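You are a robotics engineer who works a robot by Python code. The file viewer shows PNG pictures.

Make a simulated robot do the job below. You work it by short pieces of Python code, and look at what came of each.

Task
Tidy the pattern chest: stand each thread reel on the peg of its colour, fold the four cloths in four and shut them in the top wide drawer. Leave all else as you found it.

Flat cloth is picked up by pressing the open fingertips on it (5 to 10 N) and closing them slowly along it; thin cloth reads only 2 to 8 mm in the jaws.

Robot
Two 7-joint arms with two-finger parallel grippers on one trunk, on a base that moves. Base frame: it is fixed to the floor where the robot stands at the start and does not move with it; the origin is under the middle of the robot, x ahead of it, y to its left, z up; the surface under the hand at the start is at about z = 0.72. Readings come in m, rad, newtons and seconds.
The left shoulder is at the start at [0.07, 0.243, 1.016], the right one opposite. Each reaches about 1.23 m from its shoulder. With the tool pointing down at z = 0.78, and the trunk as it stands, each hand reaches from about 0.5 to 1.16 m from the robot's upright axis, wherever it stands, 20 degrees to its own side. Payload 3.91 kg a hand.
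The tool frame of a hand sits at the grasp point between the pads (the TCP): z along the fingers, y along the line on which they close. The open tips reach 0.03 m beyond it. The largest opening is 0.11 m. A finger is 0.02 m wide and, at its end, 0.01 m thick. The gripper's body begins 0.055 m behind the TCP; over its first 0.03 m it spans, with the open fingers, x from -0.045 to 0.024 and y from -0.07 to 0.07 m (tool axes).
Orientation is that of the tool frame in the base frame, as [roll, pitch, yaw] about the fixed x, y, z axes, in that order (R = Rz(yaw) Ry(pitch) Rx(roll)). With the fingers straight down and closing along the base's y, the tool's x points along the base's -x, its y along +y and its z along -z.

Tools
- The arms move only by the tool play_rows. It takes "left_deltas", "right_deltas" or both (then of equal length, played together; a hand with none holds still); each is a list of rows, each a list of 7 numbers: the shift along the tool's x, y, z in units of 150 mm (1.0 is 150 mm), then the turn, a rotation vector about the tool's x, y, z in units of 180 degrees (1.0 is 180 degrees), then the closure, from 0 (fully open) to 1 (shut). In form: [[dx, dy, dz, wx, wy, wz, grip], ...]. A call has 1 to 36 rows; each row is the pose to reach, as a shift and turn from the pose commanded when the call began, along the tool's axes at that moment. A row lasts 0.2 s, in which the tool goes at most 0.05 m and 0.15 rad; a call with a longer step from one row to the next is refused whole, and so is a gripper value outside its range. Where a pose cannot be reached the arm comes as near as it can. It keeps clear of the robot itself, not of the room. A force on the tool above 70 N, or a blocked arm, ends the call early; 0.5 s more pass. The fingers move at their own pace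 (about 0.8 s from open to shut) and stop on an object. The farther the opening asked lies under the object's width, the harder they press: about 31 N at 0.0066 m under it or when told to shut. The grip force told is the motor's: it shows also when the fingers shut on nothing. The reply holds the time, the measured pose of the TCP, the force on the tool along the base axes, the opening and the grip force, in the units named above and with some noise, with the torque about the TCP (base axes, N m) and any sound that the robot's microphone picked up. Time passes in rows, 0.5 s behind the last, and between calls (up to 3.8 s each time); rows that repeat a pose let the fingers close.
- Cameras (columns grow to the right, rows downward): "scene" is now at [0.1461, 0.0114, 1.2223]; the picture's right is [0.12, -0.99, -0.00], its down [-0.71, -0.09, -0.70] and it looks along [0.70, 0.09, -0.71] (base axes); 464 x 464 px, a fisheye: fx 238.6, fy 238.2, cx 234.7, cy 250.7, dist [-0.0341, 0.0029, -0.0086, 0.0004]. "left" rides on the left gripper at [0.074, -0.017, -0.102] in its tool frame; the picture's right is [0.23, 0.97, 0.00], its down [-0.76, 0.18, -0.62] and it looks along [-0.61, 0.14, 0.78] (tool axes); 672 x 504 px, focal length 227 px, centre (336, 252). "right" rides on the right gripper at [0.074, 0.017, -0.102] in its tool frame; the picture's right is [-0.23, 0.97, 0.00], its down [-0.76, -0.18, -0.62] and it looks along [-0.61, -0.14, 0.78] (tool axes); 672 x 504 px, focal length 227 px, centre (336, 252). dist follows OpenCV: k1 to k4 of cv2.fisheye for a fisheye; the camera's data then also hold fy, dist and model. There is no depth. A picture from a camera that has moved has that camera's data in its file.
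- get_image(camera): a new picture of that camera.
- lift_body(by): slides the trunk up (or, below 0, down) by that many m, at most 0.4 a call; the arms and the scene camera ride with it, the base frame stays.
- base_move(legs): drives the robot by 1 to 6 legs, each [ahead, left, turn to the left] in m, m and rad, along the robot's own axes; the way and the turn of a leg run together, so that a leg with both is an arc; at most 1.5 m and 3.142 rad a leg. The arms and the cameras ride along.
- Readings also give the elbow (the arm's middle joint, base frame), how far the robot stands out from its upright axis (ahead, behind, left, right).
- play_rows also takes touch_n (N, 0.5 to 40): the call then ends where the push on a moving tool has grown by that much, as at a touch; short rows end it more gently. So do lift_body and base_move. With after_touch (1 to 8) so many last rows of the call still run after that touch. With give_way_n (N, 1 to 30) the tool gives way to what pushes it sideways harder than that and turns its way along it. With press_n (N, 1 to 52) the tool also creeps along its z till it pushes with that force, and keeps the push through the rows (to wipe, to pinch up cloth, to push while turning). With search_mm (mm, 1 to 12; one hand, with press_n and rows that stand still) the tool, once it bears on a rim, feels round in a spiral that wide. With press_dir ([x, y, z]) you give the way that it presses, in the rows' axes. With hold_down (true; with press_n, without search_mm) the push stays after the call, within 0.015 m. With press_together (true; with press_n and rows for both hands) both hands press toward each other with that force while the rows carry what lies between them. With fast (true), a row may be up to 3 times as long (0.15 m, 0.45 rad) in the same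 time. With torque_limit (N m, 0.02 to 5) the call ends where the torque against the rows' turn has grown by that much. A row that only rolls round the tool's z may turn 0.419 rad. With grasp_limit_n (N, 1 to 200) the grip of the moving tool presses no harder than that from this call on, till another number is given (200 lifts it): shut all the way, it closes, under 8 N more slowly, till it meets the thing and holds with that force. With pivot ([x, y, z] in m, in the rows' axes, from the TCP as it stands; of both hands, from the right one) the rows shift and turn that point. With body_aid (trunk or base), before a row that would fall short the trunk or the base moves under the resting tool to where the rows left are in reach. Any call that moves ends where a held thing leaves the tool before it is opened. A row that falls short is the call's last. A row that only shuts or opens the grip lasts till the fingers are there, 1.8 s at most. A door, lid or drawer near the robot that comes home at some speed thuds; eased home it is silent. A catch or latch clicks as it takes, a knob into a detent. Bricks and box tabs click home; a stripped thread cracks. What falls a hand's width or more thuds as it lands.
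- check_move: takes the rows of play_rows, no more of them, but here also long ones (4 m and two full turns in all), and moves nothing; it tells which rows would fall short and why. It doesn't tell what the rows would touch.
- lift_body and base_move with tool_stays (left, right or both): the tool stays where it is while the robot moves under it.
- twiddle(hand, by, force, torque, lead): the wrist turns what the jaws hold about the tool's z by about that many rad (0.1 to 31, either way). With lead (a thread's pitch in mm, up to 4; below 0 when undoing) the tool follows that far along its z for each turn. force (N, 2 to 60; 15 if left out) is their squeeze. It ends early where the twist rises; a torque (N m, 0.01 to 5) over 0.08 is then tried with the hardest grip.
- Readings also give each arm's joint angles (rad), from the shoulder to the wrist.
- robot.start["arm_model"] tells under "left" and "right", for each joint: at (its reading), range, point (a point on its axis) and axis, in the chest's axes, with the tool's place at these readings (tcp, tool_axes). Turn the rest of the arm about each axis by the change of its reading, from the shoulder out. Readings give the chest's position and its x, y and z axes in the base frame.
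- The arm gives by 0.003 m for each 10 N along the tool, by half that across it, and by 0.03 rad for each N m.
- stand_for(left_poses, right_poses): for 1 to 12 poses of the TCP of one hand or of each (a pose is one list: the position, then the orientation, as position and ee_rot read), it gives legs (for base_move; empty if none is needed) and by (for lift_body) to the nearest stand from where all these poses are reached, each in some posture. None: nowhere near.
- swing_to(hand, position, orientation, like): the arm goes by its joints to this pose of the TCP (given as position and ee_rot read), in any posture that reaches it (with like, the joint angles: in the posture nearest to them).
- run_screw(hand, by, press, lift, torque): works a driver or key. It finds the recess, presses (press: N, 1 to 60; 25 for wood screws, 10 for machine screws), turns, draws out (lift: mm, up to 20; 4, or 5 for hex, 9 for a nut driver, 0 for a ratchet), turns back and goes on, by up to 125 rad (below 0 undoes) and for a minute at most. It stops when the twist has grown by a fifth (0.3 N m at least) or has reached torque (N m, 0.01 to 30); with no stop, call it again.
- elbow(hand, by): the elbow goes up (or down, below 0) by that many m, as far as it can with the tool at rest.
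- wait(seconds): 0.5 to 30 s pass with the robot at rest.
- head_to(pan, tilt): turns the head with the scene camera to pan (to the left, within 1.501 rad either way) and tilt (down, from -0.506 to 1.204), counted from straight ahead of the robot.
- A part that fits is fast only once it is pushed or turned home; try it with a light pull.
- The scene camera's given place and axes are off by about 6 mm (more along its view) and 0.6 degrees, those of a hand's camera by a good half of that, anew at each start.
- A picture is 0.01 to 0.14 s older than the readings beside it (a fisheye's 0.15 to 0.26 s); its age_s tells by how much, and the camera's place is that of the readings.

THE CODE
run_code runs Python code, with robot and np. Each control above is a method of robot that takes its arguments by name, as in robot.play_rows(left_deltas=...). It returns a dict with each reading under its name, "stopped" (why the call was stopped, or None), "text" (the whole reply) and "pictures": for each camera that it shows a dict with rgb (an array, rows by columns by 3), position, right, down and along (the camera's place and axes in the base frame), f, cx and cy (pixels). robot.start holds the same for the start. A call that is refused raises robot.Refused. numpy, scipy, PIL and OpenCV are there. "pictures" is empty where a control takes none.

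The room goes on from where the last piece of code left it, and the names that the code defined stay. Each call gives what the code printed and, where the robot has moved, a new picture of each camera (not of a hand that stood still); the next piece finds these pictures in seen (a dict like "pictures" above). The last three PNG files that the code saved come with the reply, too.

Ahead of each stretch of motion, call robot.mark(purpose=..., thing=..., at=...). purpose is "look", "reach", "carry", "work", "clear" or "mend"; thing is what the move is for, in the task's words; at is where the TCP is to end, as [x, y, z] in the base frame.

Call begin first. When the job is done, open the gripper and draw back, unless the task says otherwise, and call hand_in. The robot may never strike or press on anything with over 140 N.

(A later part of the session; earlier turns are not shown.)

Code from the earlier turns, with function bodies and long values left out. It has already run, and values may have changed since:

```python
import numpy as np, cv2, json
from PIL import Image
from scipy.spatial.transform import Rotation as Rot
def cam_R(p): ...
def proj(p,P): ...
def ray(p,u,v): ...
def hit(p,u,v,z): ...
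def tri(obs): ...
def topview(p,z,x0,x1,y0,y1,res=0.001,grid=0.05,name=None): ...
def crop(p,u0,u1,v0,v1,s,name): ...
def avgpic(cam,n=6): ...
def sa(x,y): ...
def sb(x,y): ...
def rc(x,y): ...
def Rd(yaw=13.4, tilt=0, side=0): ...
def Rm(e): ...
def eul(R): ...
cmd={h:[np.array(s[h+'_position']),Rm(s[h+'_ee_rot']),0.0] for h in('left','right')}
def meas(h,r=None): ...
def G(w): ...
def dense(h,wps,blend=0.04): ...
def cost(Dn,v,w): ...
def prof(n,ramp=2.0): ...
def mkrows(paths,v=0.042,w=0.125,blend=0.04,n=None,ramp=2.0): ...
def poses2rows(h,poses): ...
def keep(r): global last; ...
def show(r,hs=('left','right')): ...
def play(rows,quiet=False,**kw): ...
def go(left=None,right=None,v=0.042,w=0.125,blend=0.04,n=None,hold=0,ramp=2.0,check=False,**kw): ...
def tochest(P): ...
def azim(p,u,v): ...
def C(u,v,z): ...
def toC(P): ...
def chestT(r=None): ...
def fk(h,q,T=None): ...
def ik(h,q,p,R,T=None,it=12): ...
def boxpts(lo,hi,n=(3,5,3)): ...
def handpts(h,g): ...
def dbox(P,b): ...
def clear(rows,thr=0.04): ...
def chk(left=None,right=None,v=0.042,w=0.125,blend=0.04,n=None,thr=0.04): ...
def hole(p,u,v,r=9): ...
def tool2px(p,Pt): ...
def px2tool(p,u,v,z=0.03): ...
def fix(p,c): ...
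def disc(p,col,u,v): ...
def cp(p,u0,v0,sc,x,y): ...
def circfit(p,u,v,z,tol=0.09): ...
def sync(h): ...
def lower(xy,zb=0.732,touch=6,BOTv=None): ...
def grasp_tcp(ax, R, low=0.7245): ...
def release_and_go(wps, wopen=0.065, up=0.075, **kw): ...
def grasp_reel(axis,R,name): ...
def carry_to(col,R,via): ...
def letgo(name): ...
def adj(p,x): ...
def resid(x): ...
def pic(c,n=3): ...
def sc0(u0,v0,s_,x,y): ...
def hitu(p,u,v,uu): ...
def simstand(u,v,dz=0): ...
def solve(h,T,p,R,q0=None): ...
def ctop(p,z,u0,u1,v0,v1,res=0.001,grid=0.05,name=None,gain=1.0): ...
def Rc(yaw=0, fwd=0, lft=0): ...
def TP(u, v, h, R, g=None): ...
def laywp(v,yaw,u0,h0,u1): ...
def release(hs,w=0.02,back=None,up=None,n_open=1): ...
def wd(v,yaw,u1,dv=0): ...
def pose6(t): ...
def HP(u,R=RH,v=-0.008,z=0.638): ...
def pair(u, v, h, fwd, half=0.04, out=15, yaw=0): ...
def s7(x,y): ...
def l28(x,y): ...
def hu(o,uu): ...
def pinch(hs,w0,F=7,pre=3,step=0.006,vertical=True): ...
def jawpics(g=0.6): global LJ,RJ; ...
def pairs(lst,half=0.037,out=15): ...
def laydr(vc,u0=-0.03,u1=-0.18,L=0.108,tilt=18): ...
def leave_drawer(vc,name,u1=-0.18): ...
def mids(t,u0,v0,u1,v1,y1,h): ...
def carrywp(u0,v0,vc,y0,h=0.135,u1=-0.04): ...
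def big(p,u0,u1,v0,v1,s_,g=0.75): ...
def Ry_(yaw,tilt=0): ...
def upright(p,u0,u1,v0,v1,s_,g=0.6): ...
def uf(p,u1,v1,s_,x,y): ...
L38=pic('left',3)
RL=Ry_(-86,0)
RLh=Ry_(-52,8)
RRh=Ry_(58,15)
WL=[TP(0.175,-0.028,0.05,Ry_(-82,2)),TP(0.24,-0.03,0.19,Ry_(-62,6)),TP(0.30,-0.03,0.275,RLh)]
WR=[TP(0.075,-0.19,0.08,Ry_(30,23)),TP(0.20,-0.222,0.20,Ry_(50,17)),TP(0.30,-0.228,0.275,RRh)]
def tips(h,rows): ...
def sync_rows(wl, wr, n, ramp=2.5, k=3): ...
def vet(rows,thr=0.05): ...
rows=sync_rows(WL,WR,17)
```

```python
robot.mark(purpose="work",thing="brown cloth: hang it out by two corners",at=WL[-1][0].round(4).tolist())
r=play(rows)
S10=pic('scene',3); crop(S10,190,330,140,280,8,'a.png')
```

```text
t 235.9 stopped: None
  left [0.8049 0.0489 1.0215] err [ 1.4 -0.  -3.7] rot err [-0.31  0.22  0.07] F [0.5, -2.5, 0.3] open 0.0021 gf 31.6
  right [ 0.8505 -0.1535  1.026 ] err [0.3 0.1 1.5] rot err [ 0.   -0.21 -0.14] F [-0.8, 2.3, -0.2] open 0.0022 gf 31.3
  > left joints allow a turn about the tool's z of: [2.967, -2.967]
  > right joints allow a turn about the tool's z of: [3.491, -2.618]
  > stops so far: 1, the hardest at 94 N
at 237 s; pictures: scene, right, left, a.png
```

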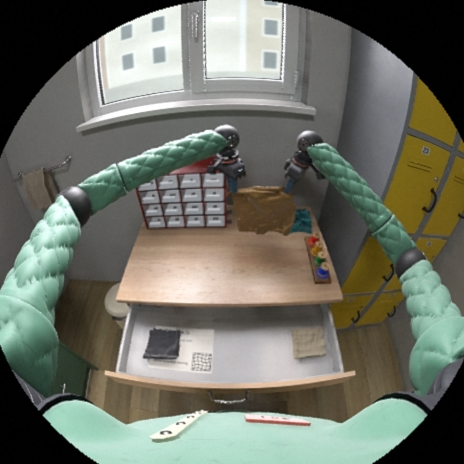

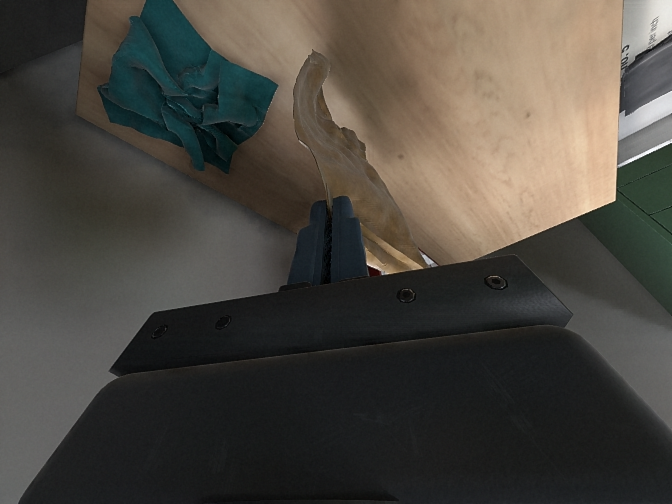

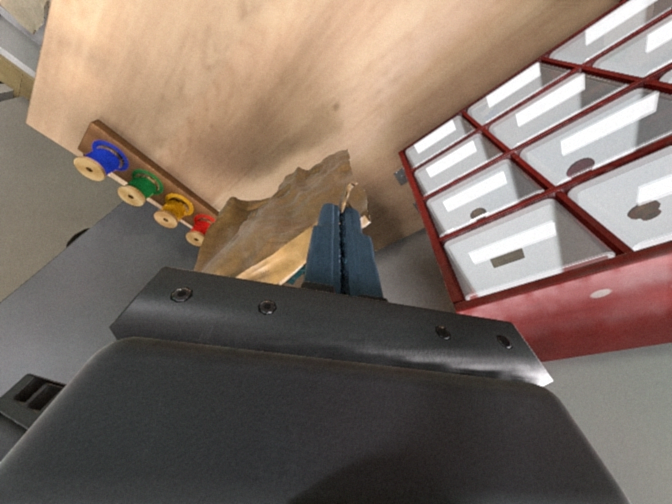

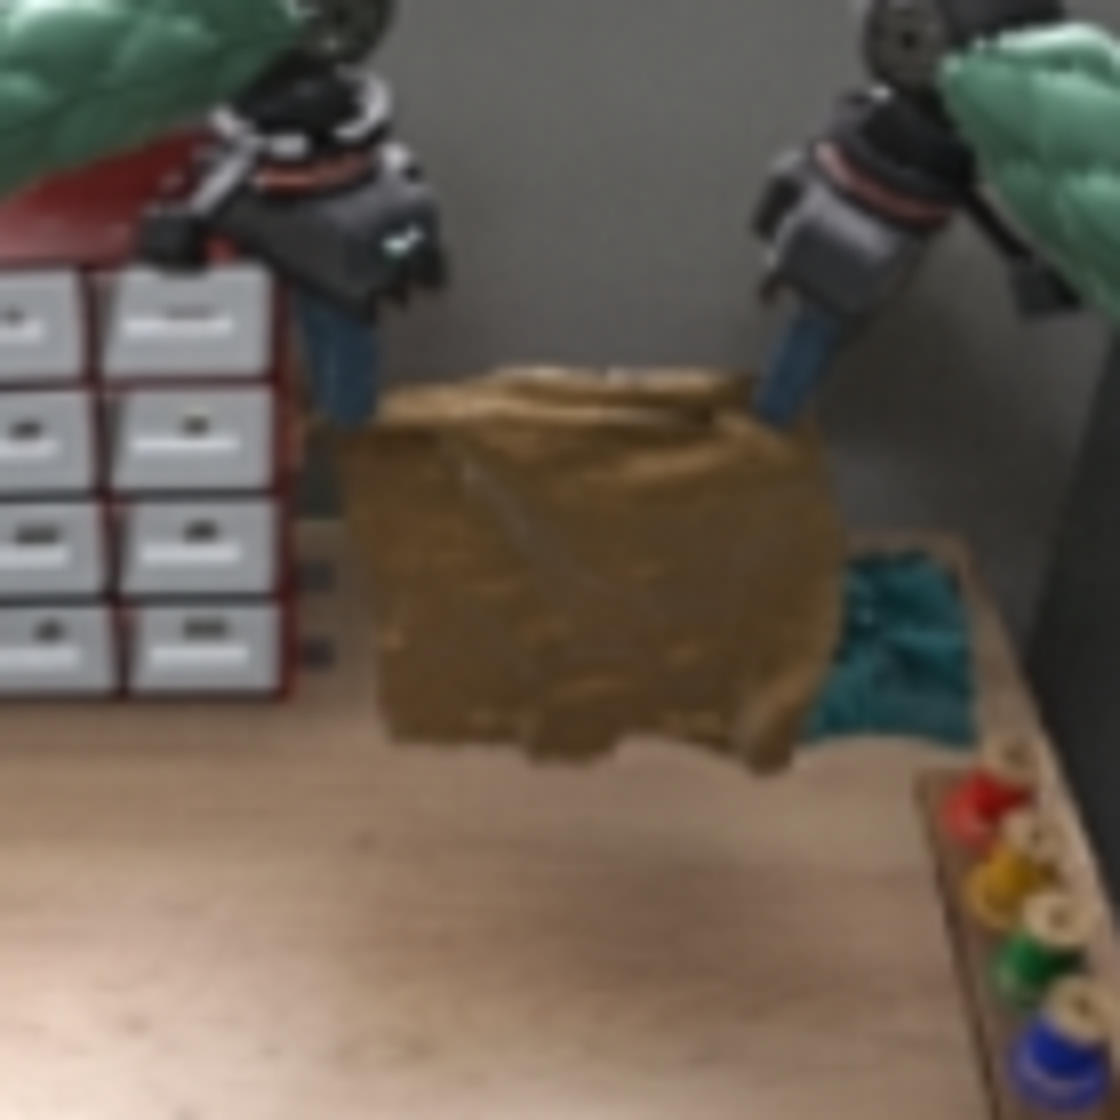

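```python
L39=pic('left',1); R39=pic('right',1); S10=pic('scene',1)
Image.fromarray(np.hstack([big(L39,180,390,130,300,4,0.7)[:680],big(R39,270,440,35,275,4,0.55)[:680]])).save('a.png')
crop(S10,220,310,170,250,12,'b.png')
X,e=tri([(L39,347,151),cp(S10,190,140,8,388,740)]); print('bottom left',toC(X).round(3),e)
X,e=tri([(L39,232,197),(R39,313,52),cp(S10,190,140,8,770,770)]); print('bottom right',toC(X).round(3),e)
```

```text
bottom left [ 0.346 -0.055  0.752] [[1.8, -2.6], [1.0, -0.4]]
bottom right [ 0.282 -0.256  0.781] [[1.7, 2.2], [3.8, 1.5], [0.8, 0.6]]
at 238 s; pictures: a.png, b.png
```

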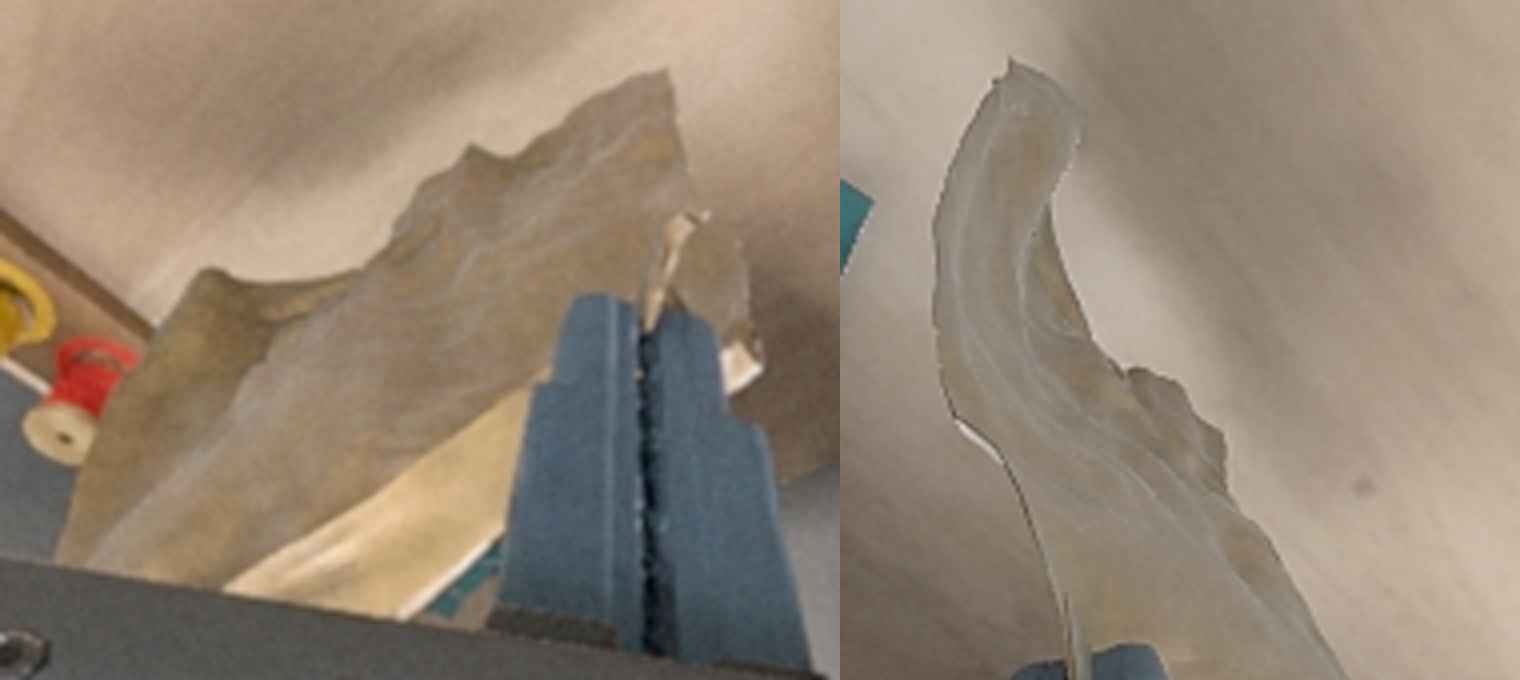

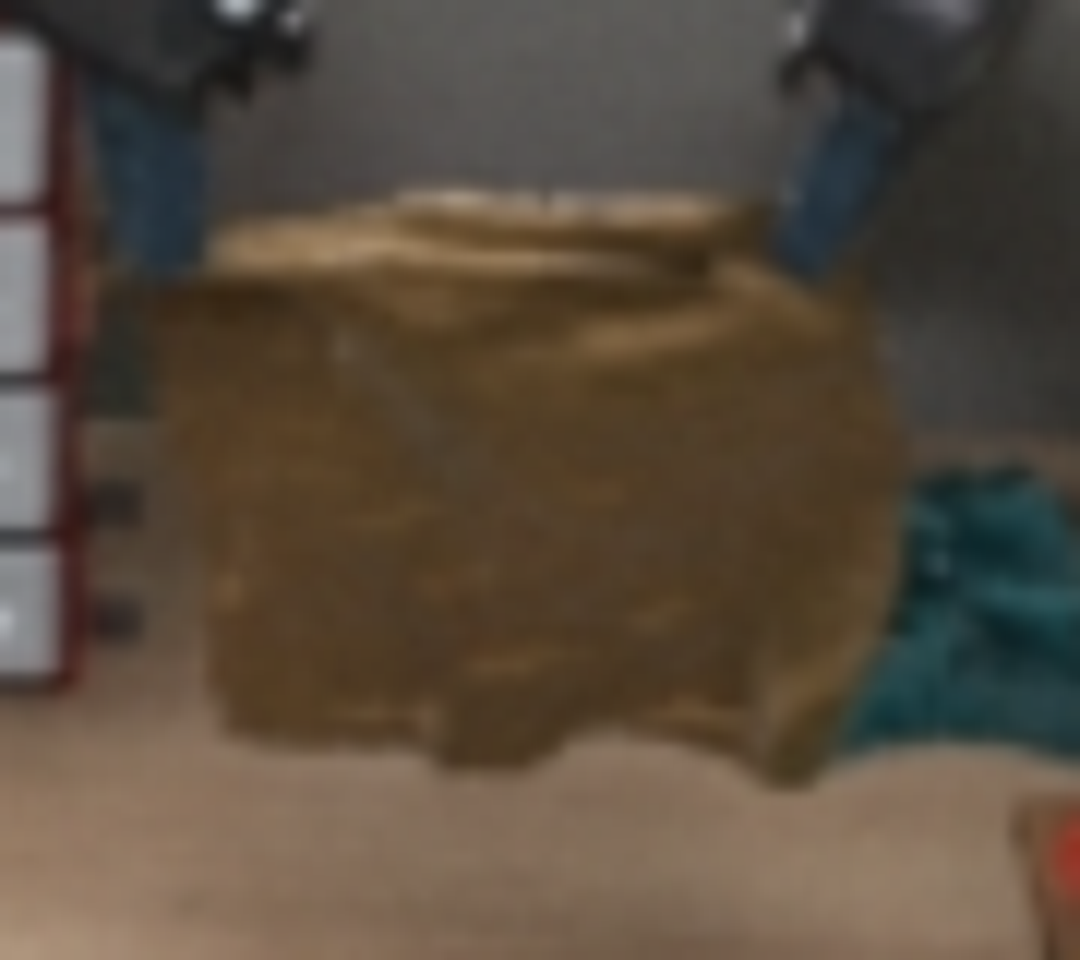

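```python
sync('left'); sync('right')
prof_=[(0.285,0.247,0.1),(0.22,0.175,0.35),(0.12,0.075,0.7),(0.062,0.02,0.95),(0.04,0.013,1.0)]
WL=[TP(u,-0.031,h,Ry_(-52,8-5*f)) for u,h,f in prof_]
WR=[TP(u,-0.226,h+0.002,Ry_(58,15+15*f)) for u,h,f in prof_]
rows=sync_rows(WL,WR,22); vet(rows,0.04)
robot.mark(purpose="work",thing="brown cloth: lay it out flat",at=WL[-1][0].round(4).tolist())
```

```text
every row is in reach
   left end q [ 1.09  0.52 -1.6   1.86  1.07 -1.39  0.47] elbow [0.311 0.427 1.036]
   right end q [ 0.34  0.87 -0.74  2.04  0.96 -1.11 -0.21] elbow [ 0.293 -0.73   0.924]
  close: {('left', 'fing', 'chest'): (0.012, 21), ('right', 'fing', 'chest'): (0.01, 21)}
  tip spacing [0.197 0.196 0.195 0.194 0.194 0.194 0.195 0.195 0.195 0.195 0.195 0.195
 0.195 0.195 0.195 0.195 0.195 0.195 0.195 0.195 0.195 0.195]
at 238 s; pictures: scene
```

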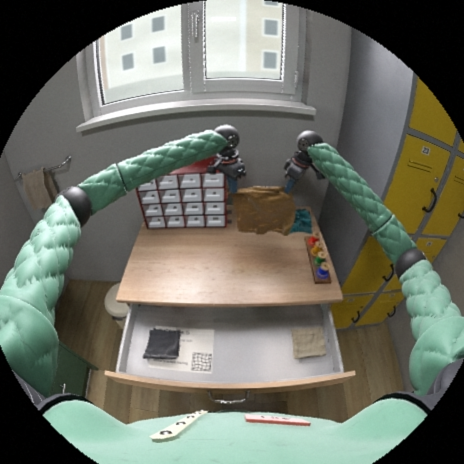

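```python
r=play(rows)
S11=pic('scene',6)
_=ctop(S11,0.7225,-0.05,0.4,-0.35,0.1,0.0005,gain=1.15,name='a.png')
```

```text
t 242.5 stopped: None
  left [ 0.5518 -0.0125  0.7632] err [-1.1  1.4 -0.3] rot err [ 0.08 -0.04  0.18] F [0.8, -1.7, 0.2] open 0.0021 gf 30.7
  right [ 0.594  -0.2193  0.7608] err [-0.5 -0.5 -0.7] rot err [-0.08  0.05  0.09] F [-0.7, 1.1, 0.0] open 0.0022 gf 30.8
  > left joints allow a turn about the tool's z of: [3.665, -3.316]
  > right joints allow a turn about the tool's z of: [4.014, -2.967]
  > stops so far: 1, the hardest at 94 N
at 242 s; pictures: scene, right, left, a.png
```

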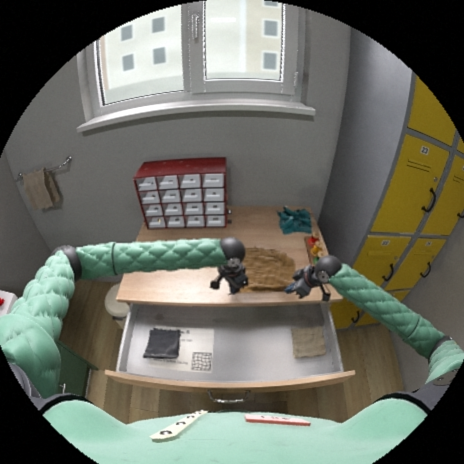

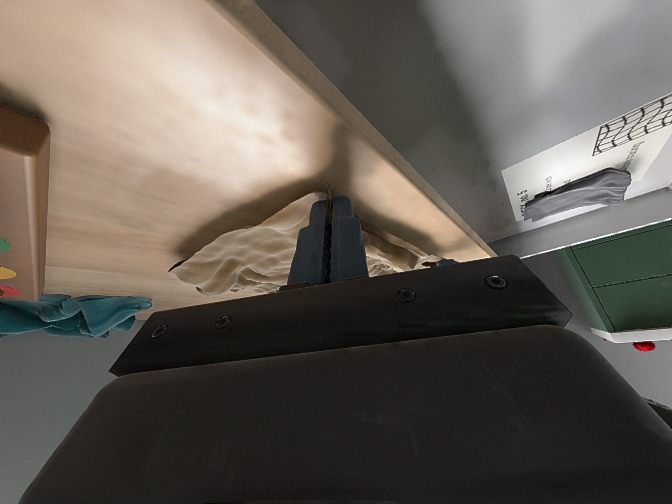

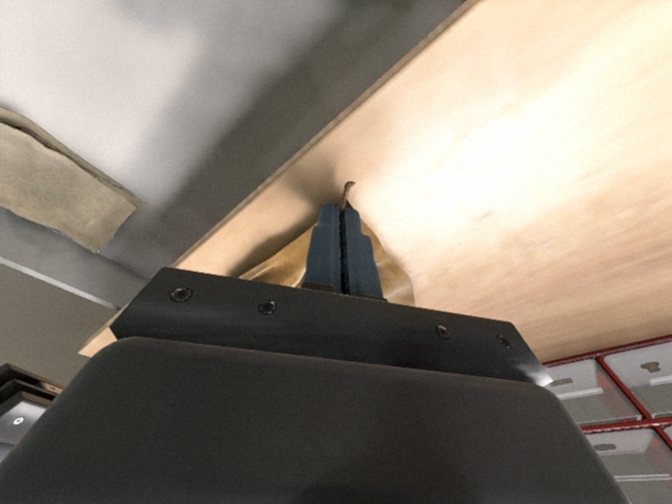

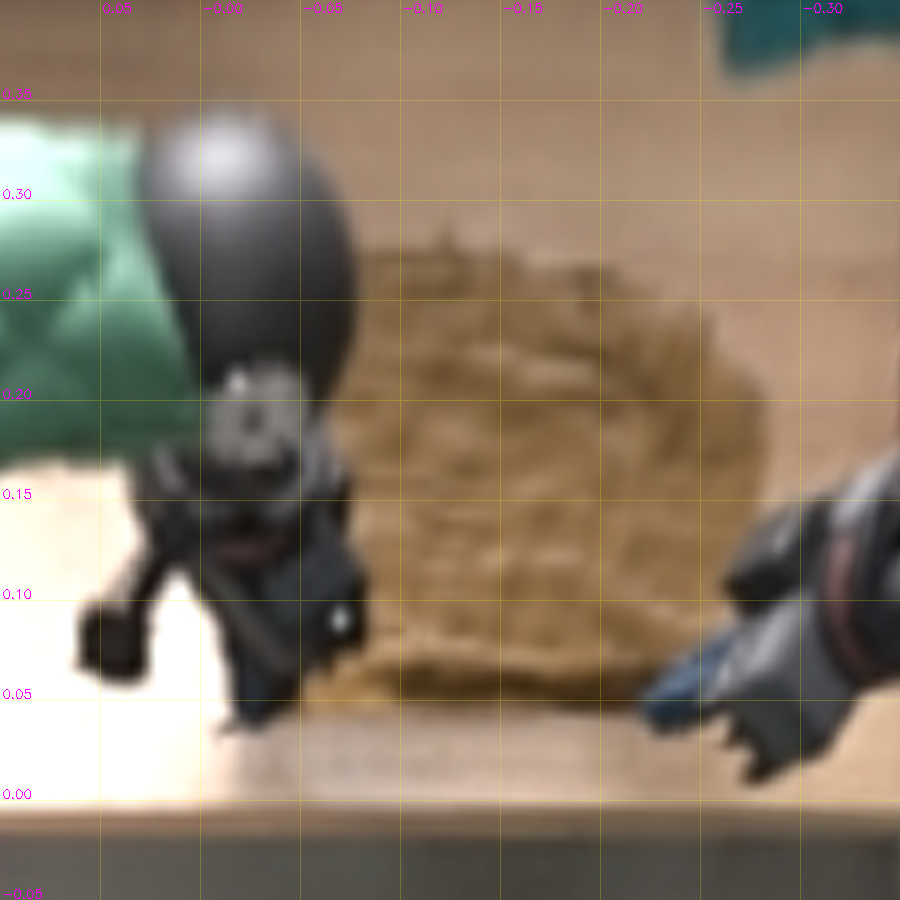

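```python
robot.mark(purpose="clear",thing="brown cloth",at=TP(0.14,-0.02,0.1,Rc(-90))[0].round(4).tolist())
release(['left','right'],0.035)
WL=[TP(0.03,-0.02,0.045,Ry_(-52,3)),TP(0.07,-0.015,0.09,Ry_(-70,0)),TP(0.15,-0.03,0.10,Rc(-90),G(0.05))]
WR=[TP(0.022,-0.245,0.045,Ry_(58,28)),TP(0.07,-0.25,0.10,Ry_(72,12)),TP(0.15,-0.24,0.10,Rc(90),G(0.05))]
rows=sync_rows(WL,WR,11); vet(rows,0.04)
r=play(rows)
L40=pic('left'); R40=pic('right')
a=ctop(L40,0.7235,-0.02,0.35,-0.33,0.05,0.00055,grid=0.02); b=ctop(R40,0.7235,-0.02,0.35,-0.33,0.05,0.00055,grid=0.02,gain=1.2)
Image.fromarray(np.hstack([a,b])).save('a.png')
```

```text
every row is in reach
   left end q [ 1.27  0.46 -1.59  1.66  1.29 -1.45 -0.34] elbow [0.361 0.406 1.113]
   right end q [ 0.83  0.71 -0.98  1.77  1.05 -1.72 -0.71] elbow [ 0.453 -0.619  0.984]
  close: {('left', 'fing', 'chest'): (0.017, 0), ('right', 'fing', 'chest'): (0.014, 0)}
  tip spacing [0.203 0.218 0.228 0.232 0.235 0.235 0.233 0.227 0.218 0.212 0.21 ]
t 246.6 stopped: None
  left [0.6608 0.0105 0.8505] err [-0.1 -1.1 -0. ] rot err [ 0.27  0.09 -0.32] F [-0.2, -0.4, 0.5] open 0.0491 gf 0.0
  right [ 0.7091 -0.1916  0.8522] err [-0.4  1.1  1.7] rot err [ 0.02 -0.09  0.17] F [-0.4, -0.1, -0.1] open 0.0483 gf 0.1
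  > left joints allow a turn about the tool's z of: [2.618, -3.665]
  > right joints allow a turn about the tool's z of: [3.84, -2.443]
  > stops so far: 1, the hardest at 94 N
at 247 s; pictures: scene, right, left, a.png
```

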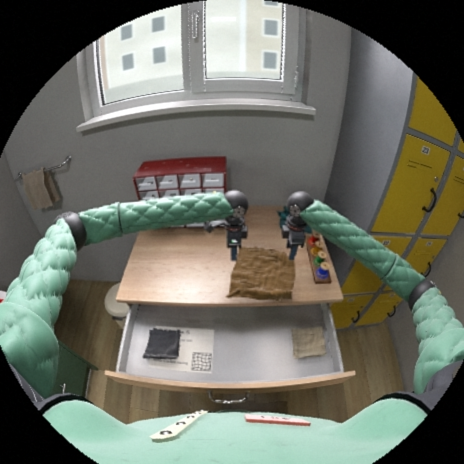

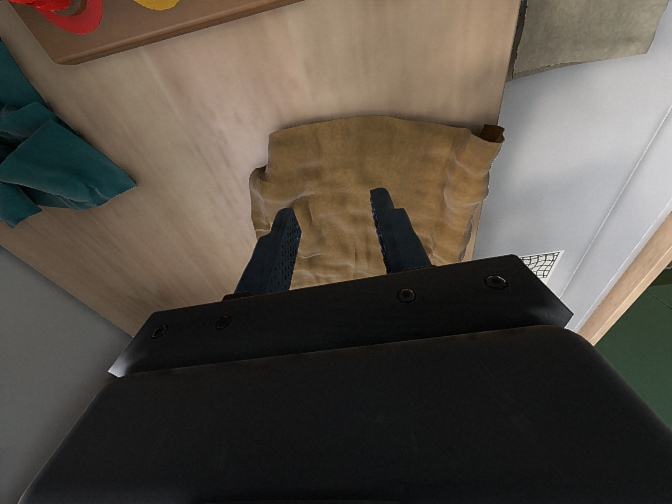

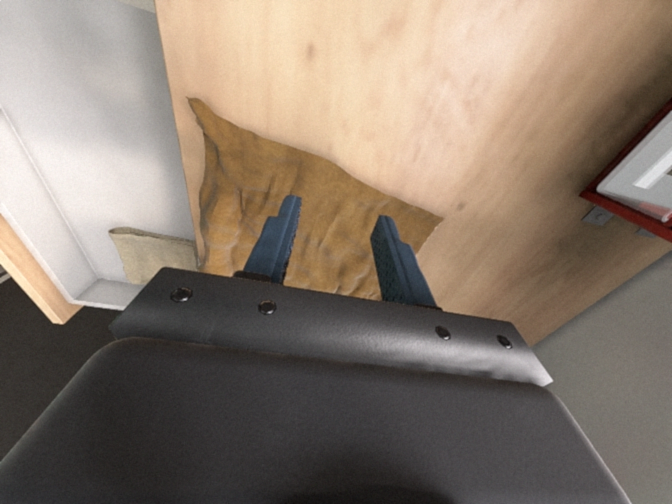

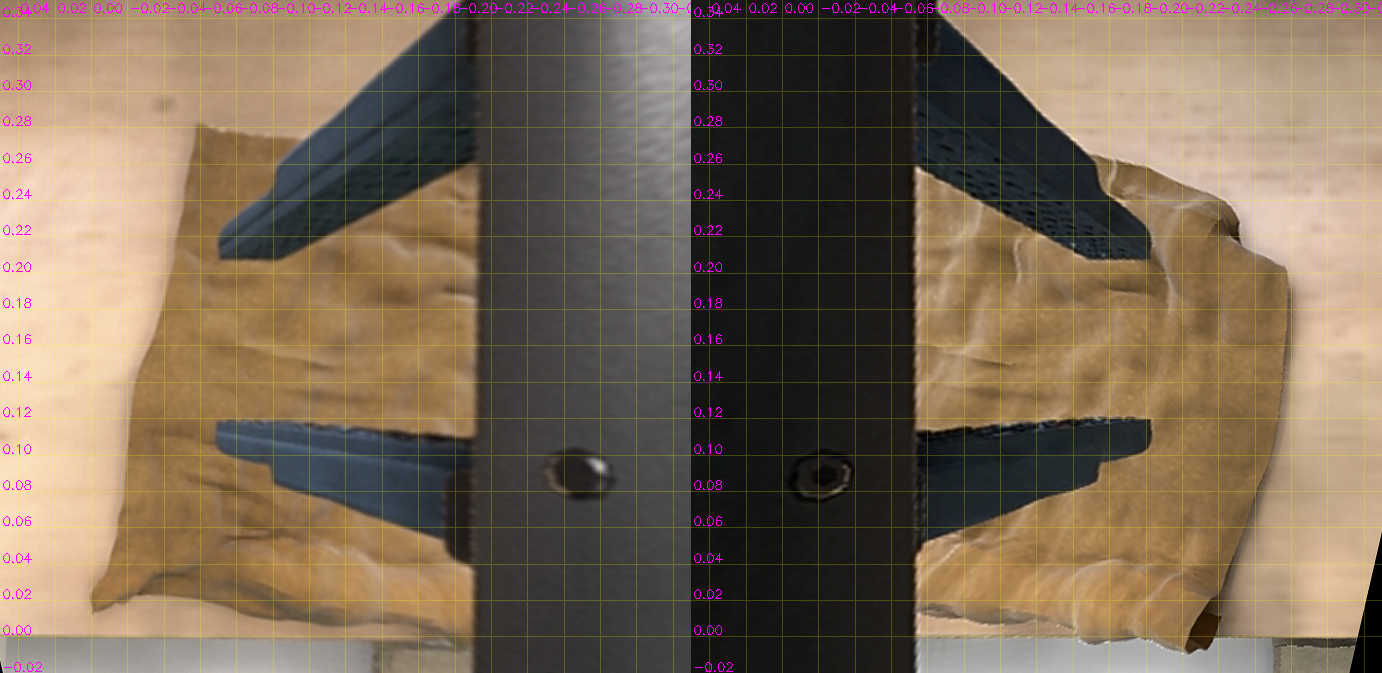

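```python
R40=pic('right',5)
Image.fromarray(big(R40,235,335,105,245,8,0.55)).save('a.png')
Image.fromarray(big(R40,430,520,105,215,8,0.55)).save('b.png')
S12=pic('scene',8); crop(S12,220,305,235,310,14,'c.png')
```

```text
at 247 s; pictures: a.png, b.png, c.png
```

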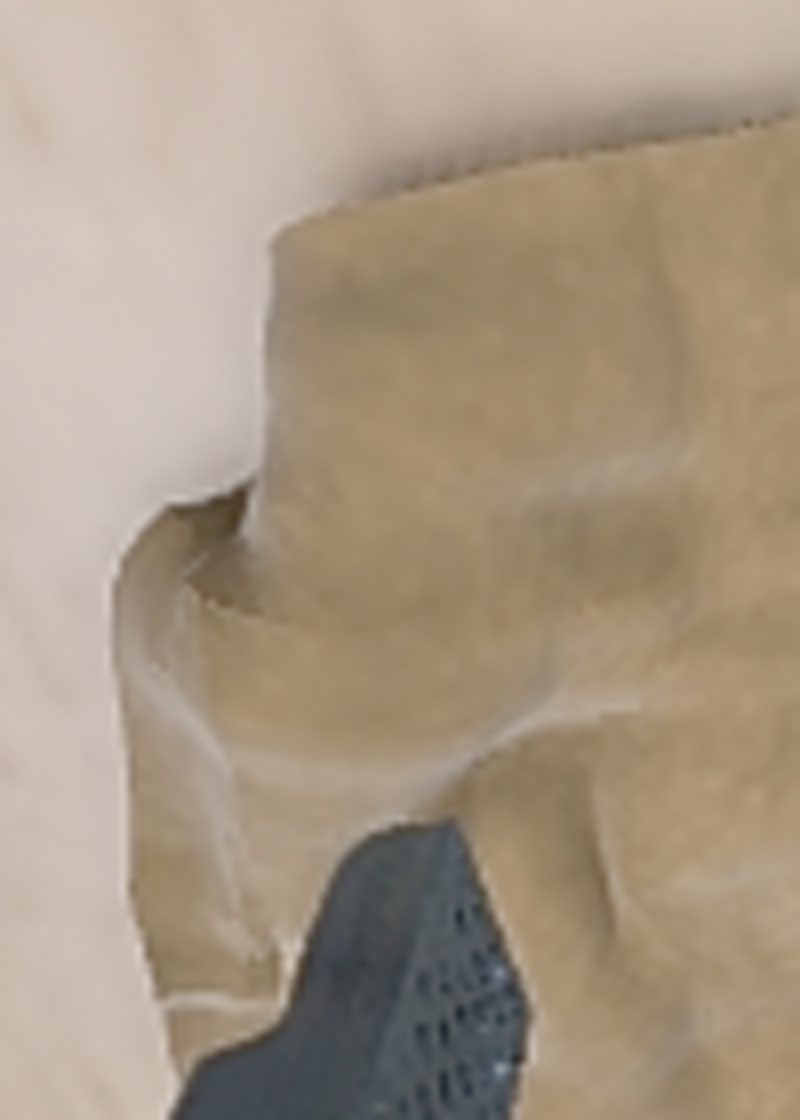

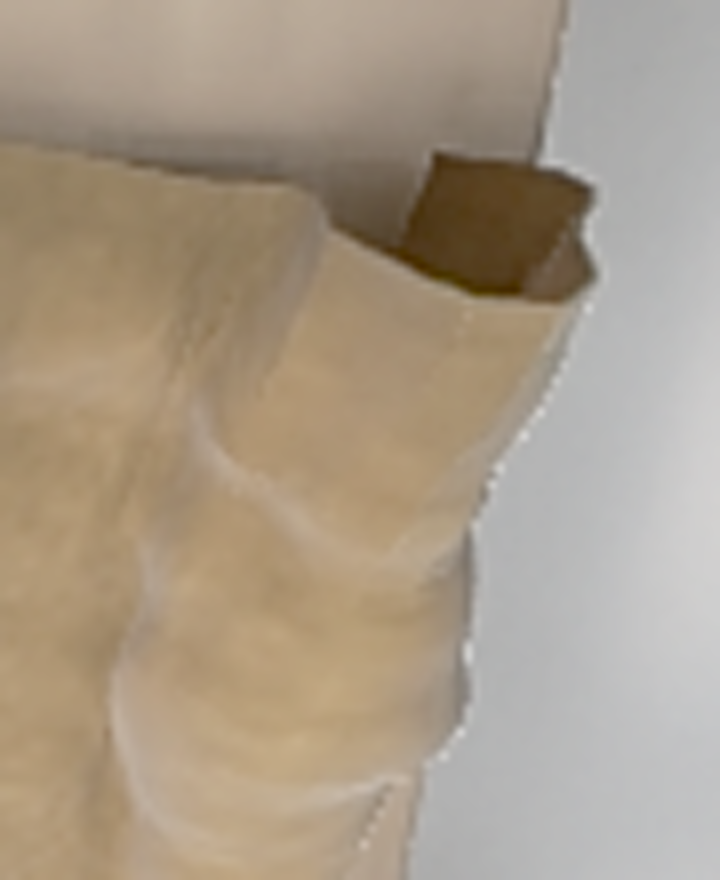

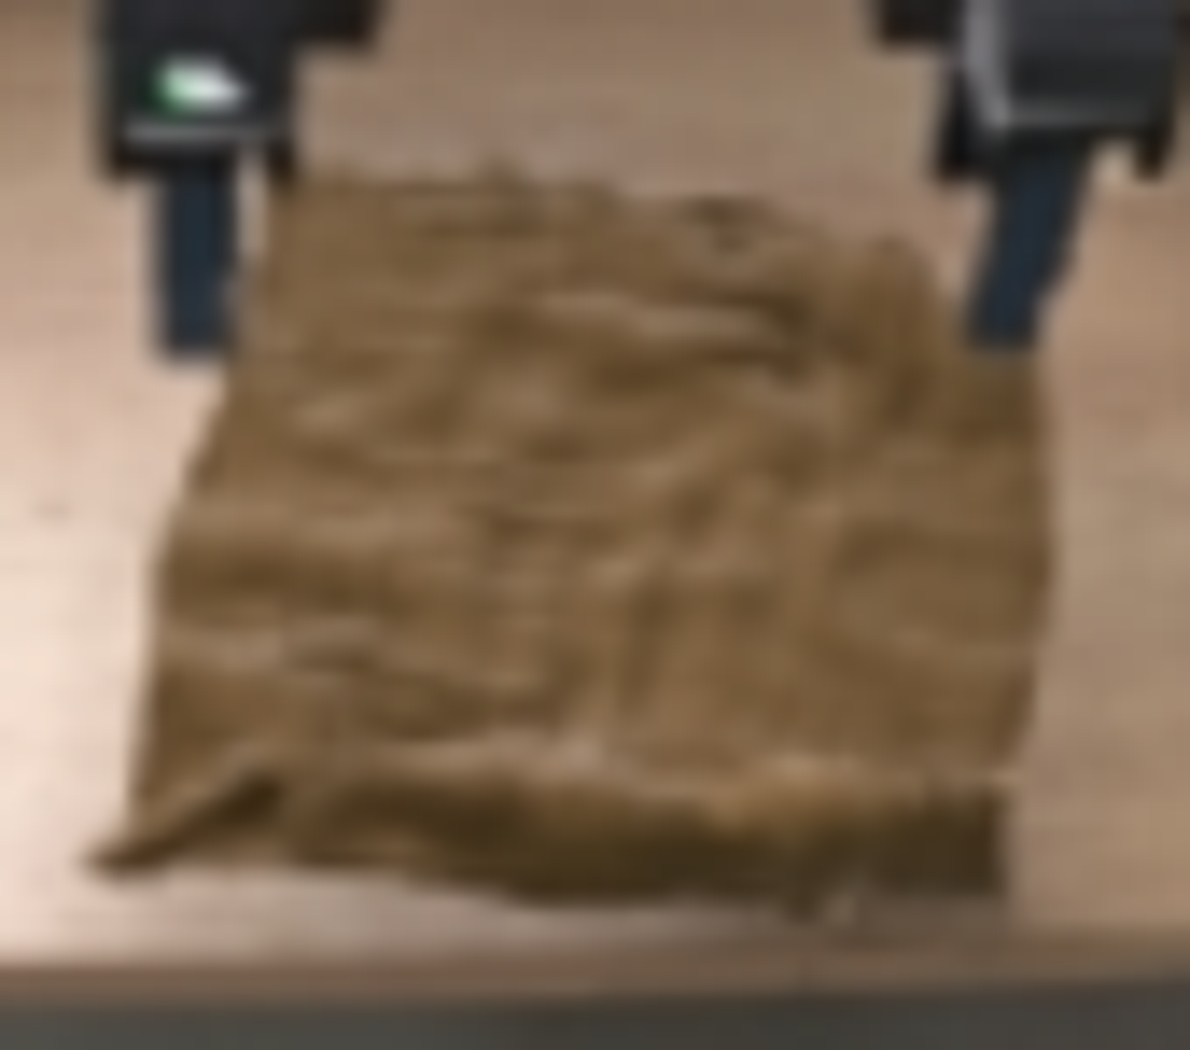

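```python
sync('left'); sync('right')
PL=(0.138,-0.059); PR=(0.091,-0.228)
WL=[TP(*PL,0.04,Rc(-104)),TP(*PL,0.008,Rc(-104))]; WR=[TP(*PR,0.04,Rc(76)),TP(*PR,0.008,Rc(76))]
rows=sync_rows(WL,WR,8,ramp=2); vet(rows,0.04)
robot.mark(purpose="reach",thing="brown cloth's middle line",at=WL[-1][0].round(4).tolist())
play(rows)
robot.mark(purpose="work",thing="brown cloth: pinch up its middle line",at=TP(*PL,0.001,Rc(-104))[0].round(4).tolist())
sync('left'); sync('right')
r=pinch(['left','right'],0.049,F=7,pre=4)
jawpics()
```

```text
every row is in reach
   left end q [ 1.2   0.39 -1.66  1.58  1.22 -1.35 -0.57] elbow [0.37  0.373 1.072]
   right end q [ 0.67  0.72 -0.99  1.83  0.93 -1.64 -0.43] elbow [ 0.409 -0.634  0.938]
  close: {('left', 'fing', 'chest'): (0.008, 7), ('right', 'fing', 'chest'): (0.008, 7)}
  tip spacing [0.204 0.194 0.185 0.178 0.176 0.175 0.175 0.175]
t 248.8 stopped: None
  left [ 0.6567 -0.0192  0.7587] err [0.8 0.2 0.2] rot err [-0.23  0.21  0.32] F [0.3, 0.0, 0.5] open 0.0491 gf 0.0
  right [ 0.6491 -0.1952  0.7573] err [-0.3 -0.5 -1.2] rot err [0.17 0.09 0.07] F [-0.5, -0.3, -0.2] open 0.0483 gf 0.0
  > left joints allow a turn about the tool's z of: [2.443, -4.363]
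  > right joints allow a turn about the tool's z of: [3.84, -2.793]
  > stops so far: 1, the hardest at 94 N
t 257.8 stopped: None
  left [ 0.657  -0.0194  0.7517] err [0. 0. 0.] rot err [-0.29 -0.41  0.  ] F [-0.6, 0.1, 7.0] open 0.0069 gf 17.1
  right [ 0.6497 -0.1946  0.7515] err [0. 0. 0.] rot err [ 0.23 -0.    0.06] F [-0.6, 1.5, 6.2] open 0.003 gf 6.5
  > left joints allow a turn about the tool's z of: [2.443, -4.363]
  > right joints allow a turn about the tool's z of: [4.014, -2.793]
  > stops so far: 1, the hardest at 94 N
at 258 s; pictures: scene, right, left, jaws.png
```

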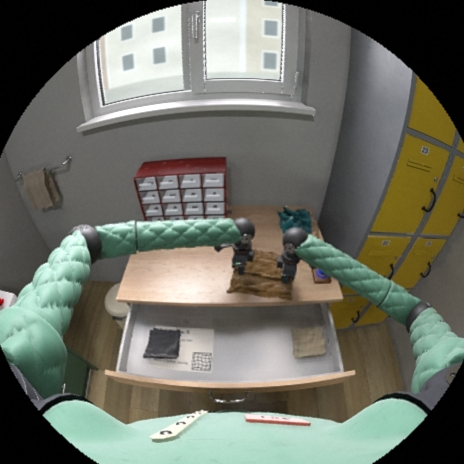

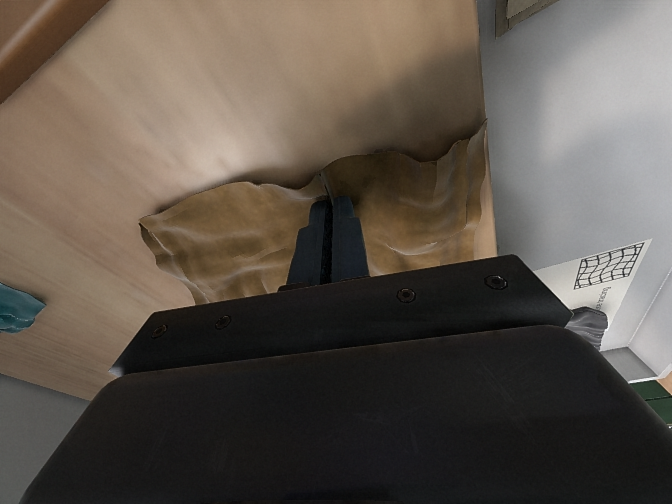

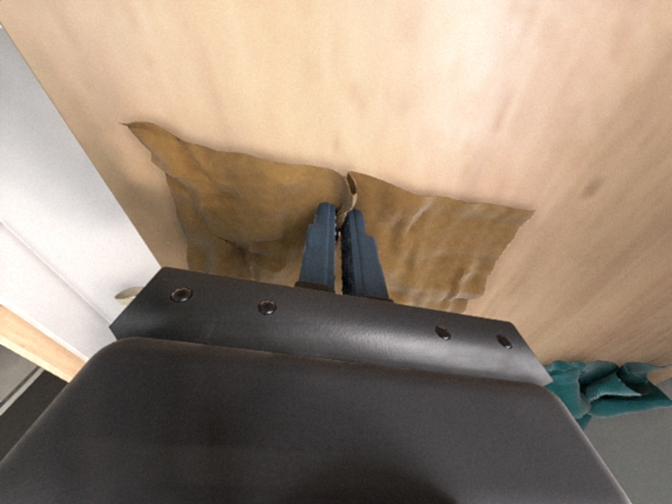

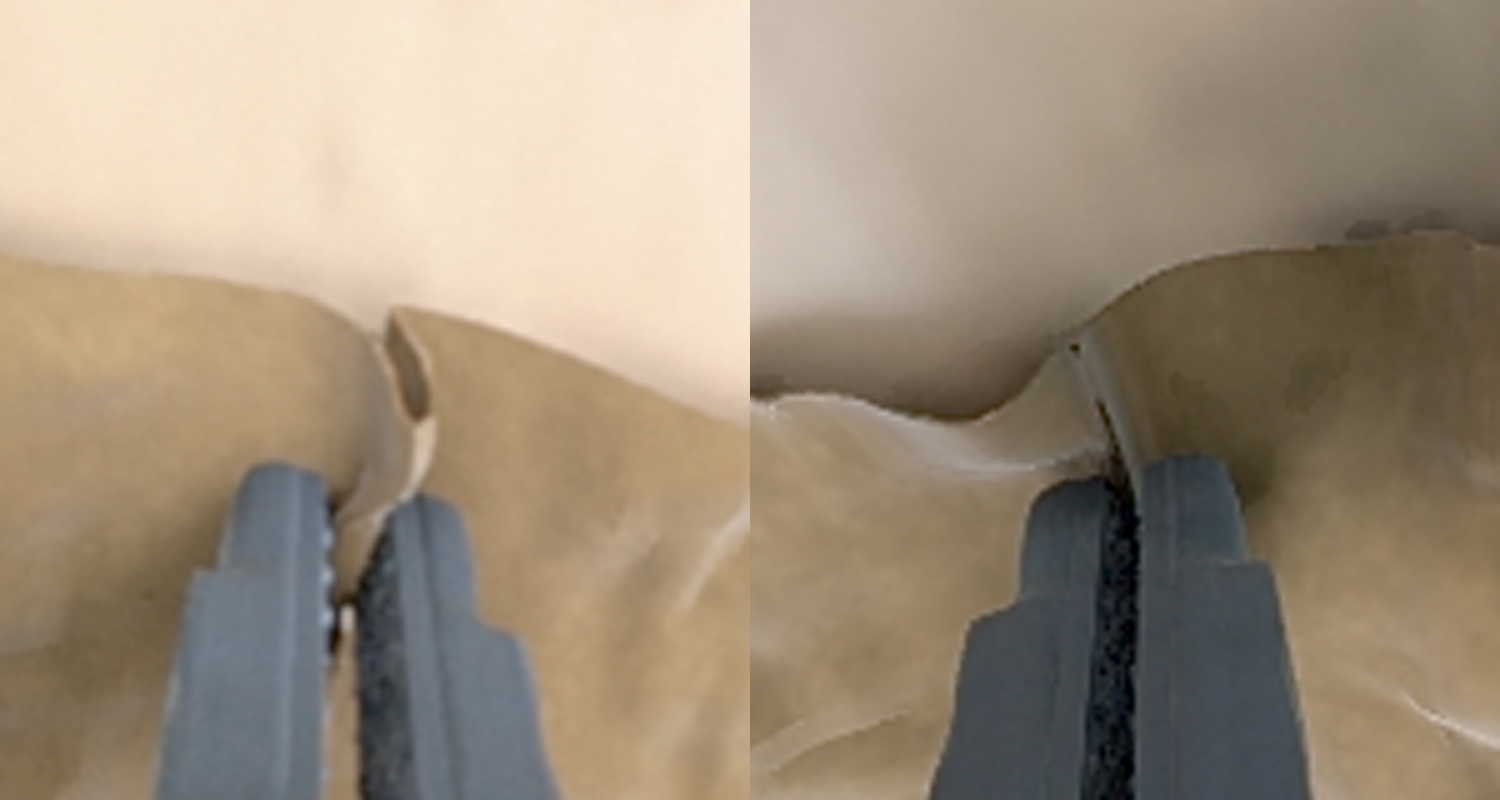

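```python
sync('left'); sync('right')
WL=[TP(0.145,-0.058,0.04,Rc(-103)),TP(0.235,-0.04,0.128,Rc(-90))]; WR=[TP(0.10,-0.228,0.04,Rc(77)),TP(0.235,-0.219,0.128,Rc(90))]
rows=sync_rows(WL,WR,13); vet(rows,0.04)
robot.mark(purpose="work",thing="brown cloth: fold in half",at=WL[-1][0].round(4).tolist())
r=play(rows)
S13=pic('scene',3); crop(S13,210,320,190,280,10,'a.png'); jawpics()
```

```text
every row is in reach
   left end q [ 1.31  0.38 -1.56  1.45  1.34 -1.46 -0.49] elbow [0.392 0.37  1.131]
   right end q [ 0.94  0.59 -0.99  1.57  1.05 -1.74 -0.79] elbow [ 0.497 -0.555  1.001]
  close: {('left', 'fing', 'chest'): (0.005, 0), ('right', 'fing', 'chest'): (0.004, 0)}
  tip spacing [0.175 0.175 0.176 0.176 0.176 0.176 0.176 0.176 0.177 0.177 0.178 0.179
 0.179]
t 260.9 stopped: None
  left [0.7464 0.021  0.8759] err [ 0.5 -0.5 -2.6] rot err [-0.02  0.09  0.02] F [0.3, -2.5, 0.4] open 0.0027 gf 3.9
  right [ 0.7871 -0.1523  0.8753] err [-0.3  0.3 -3.2] rot err [-0.55  0.08 -0.12] F [-0.5, 1.8, 0.0] open 0.0029 gf 5.9
  > left joints allow a turn about the tool's z of: [2.443, -3.84]
  > right joints allow a turn about the tool's z of: [4.014, -2.269]
  > stops so far: 1, the hardest at 94 N
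at 261 s; pictures: scene, right, left, a.png, jaws.png
```

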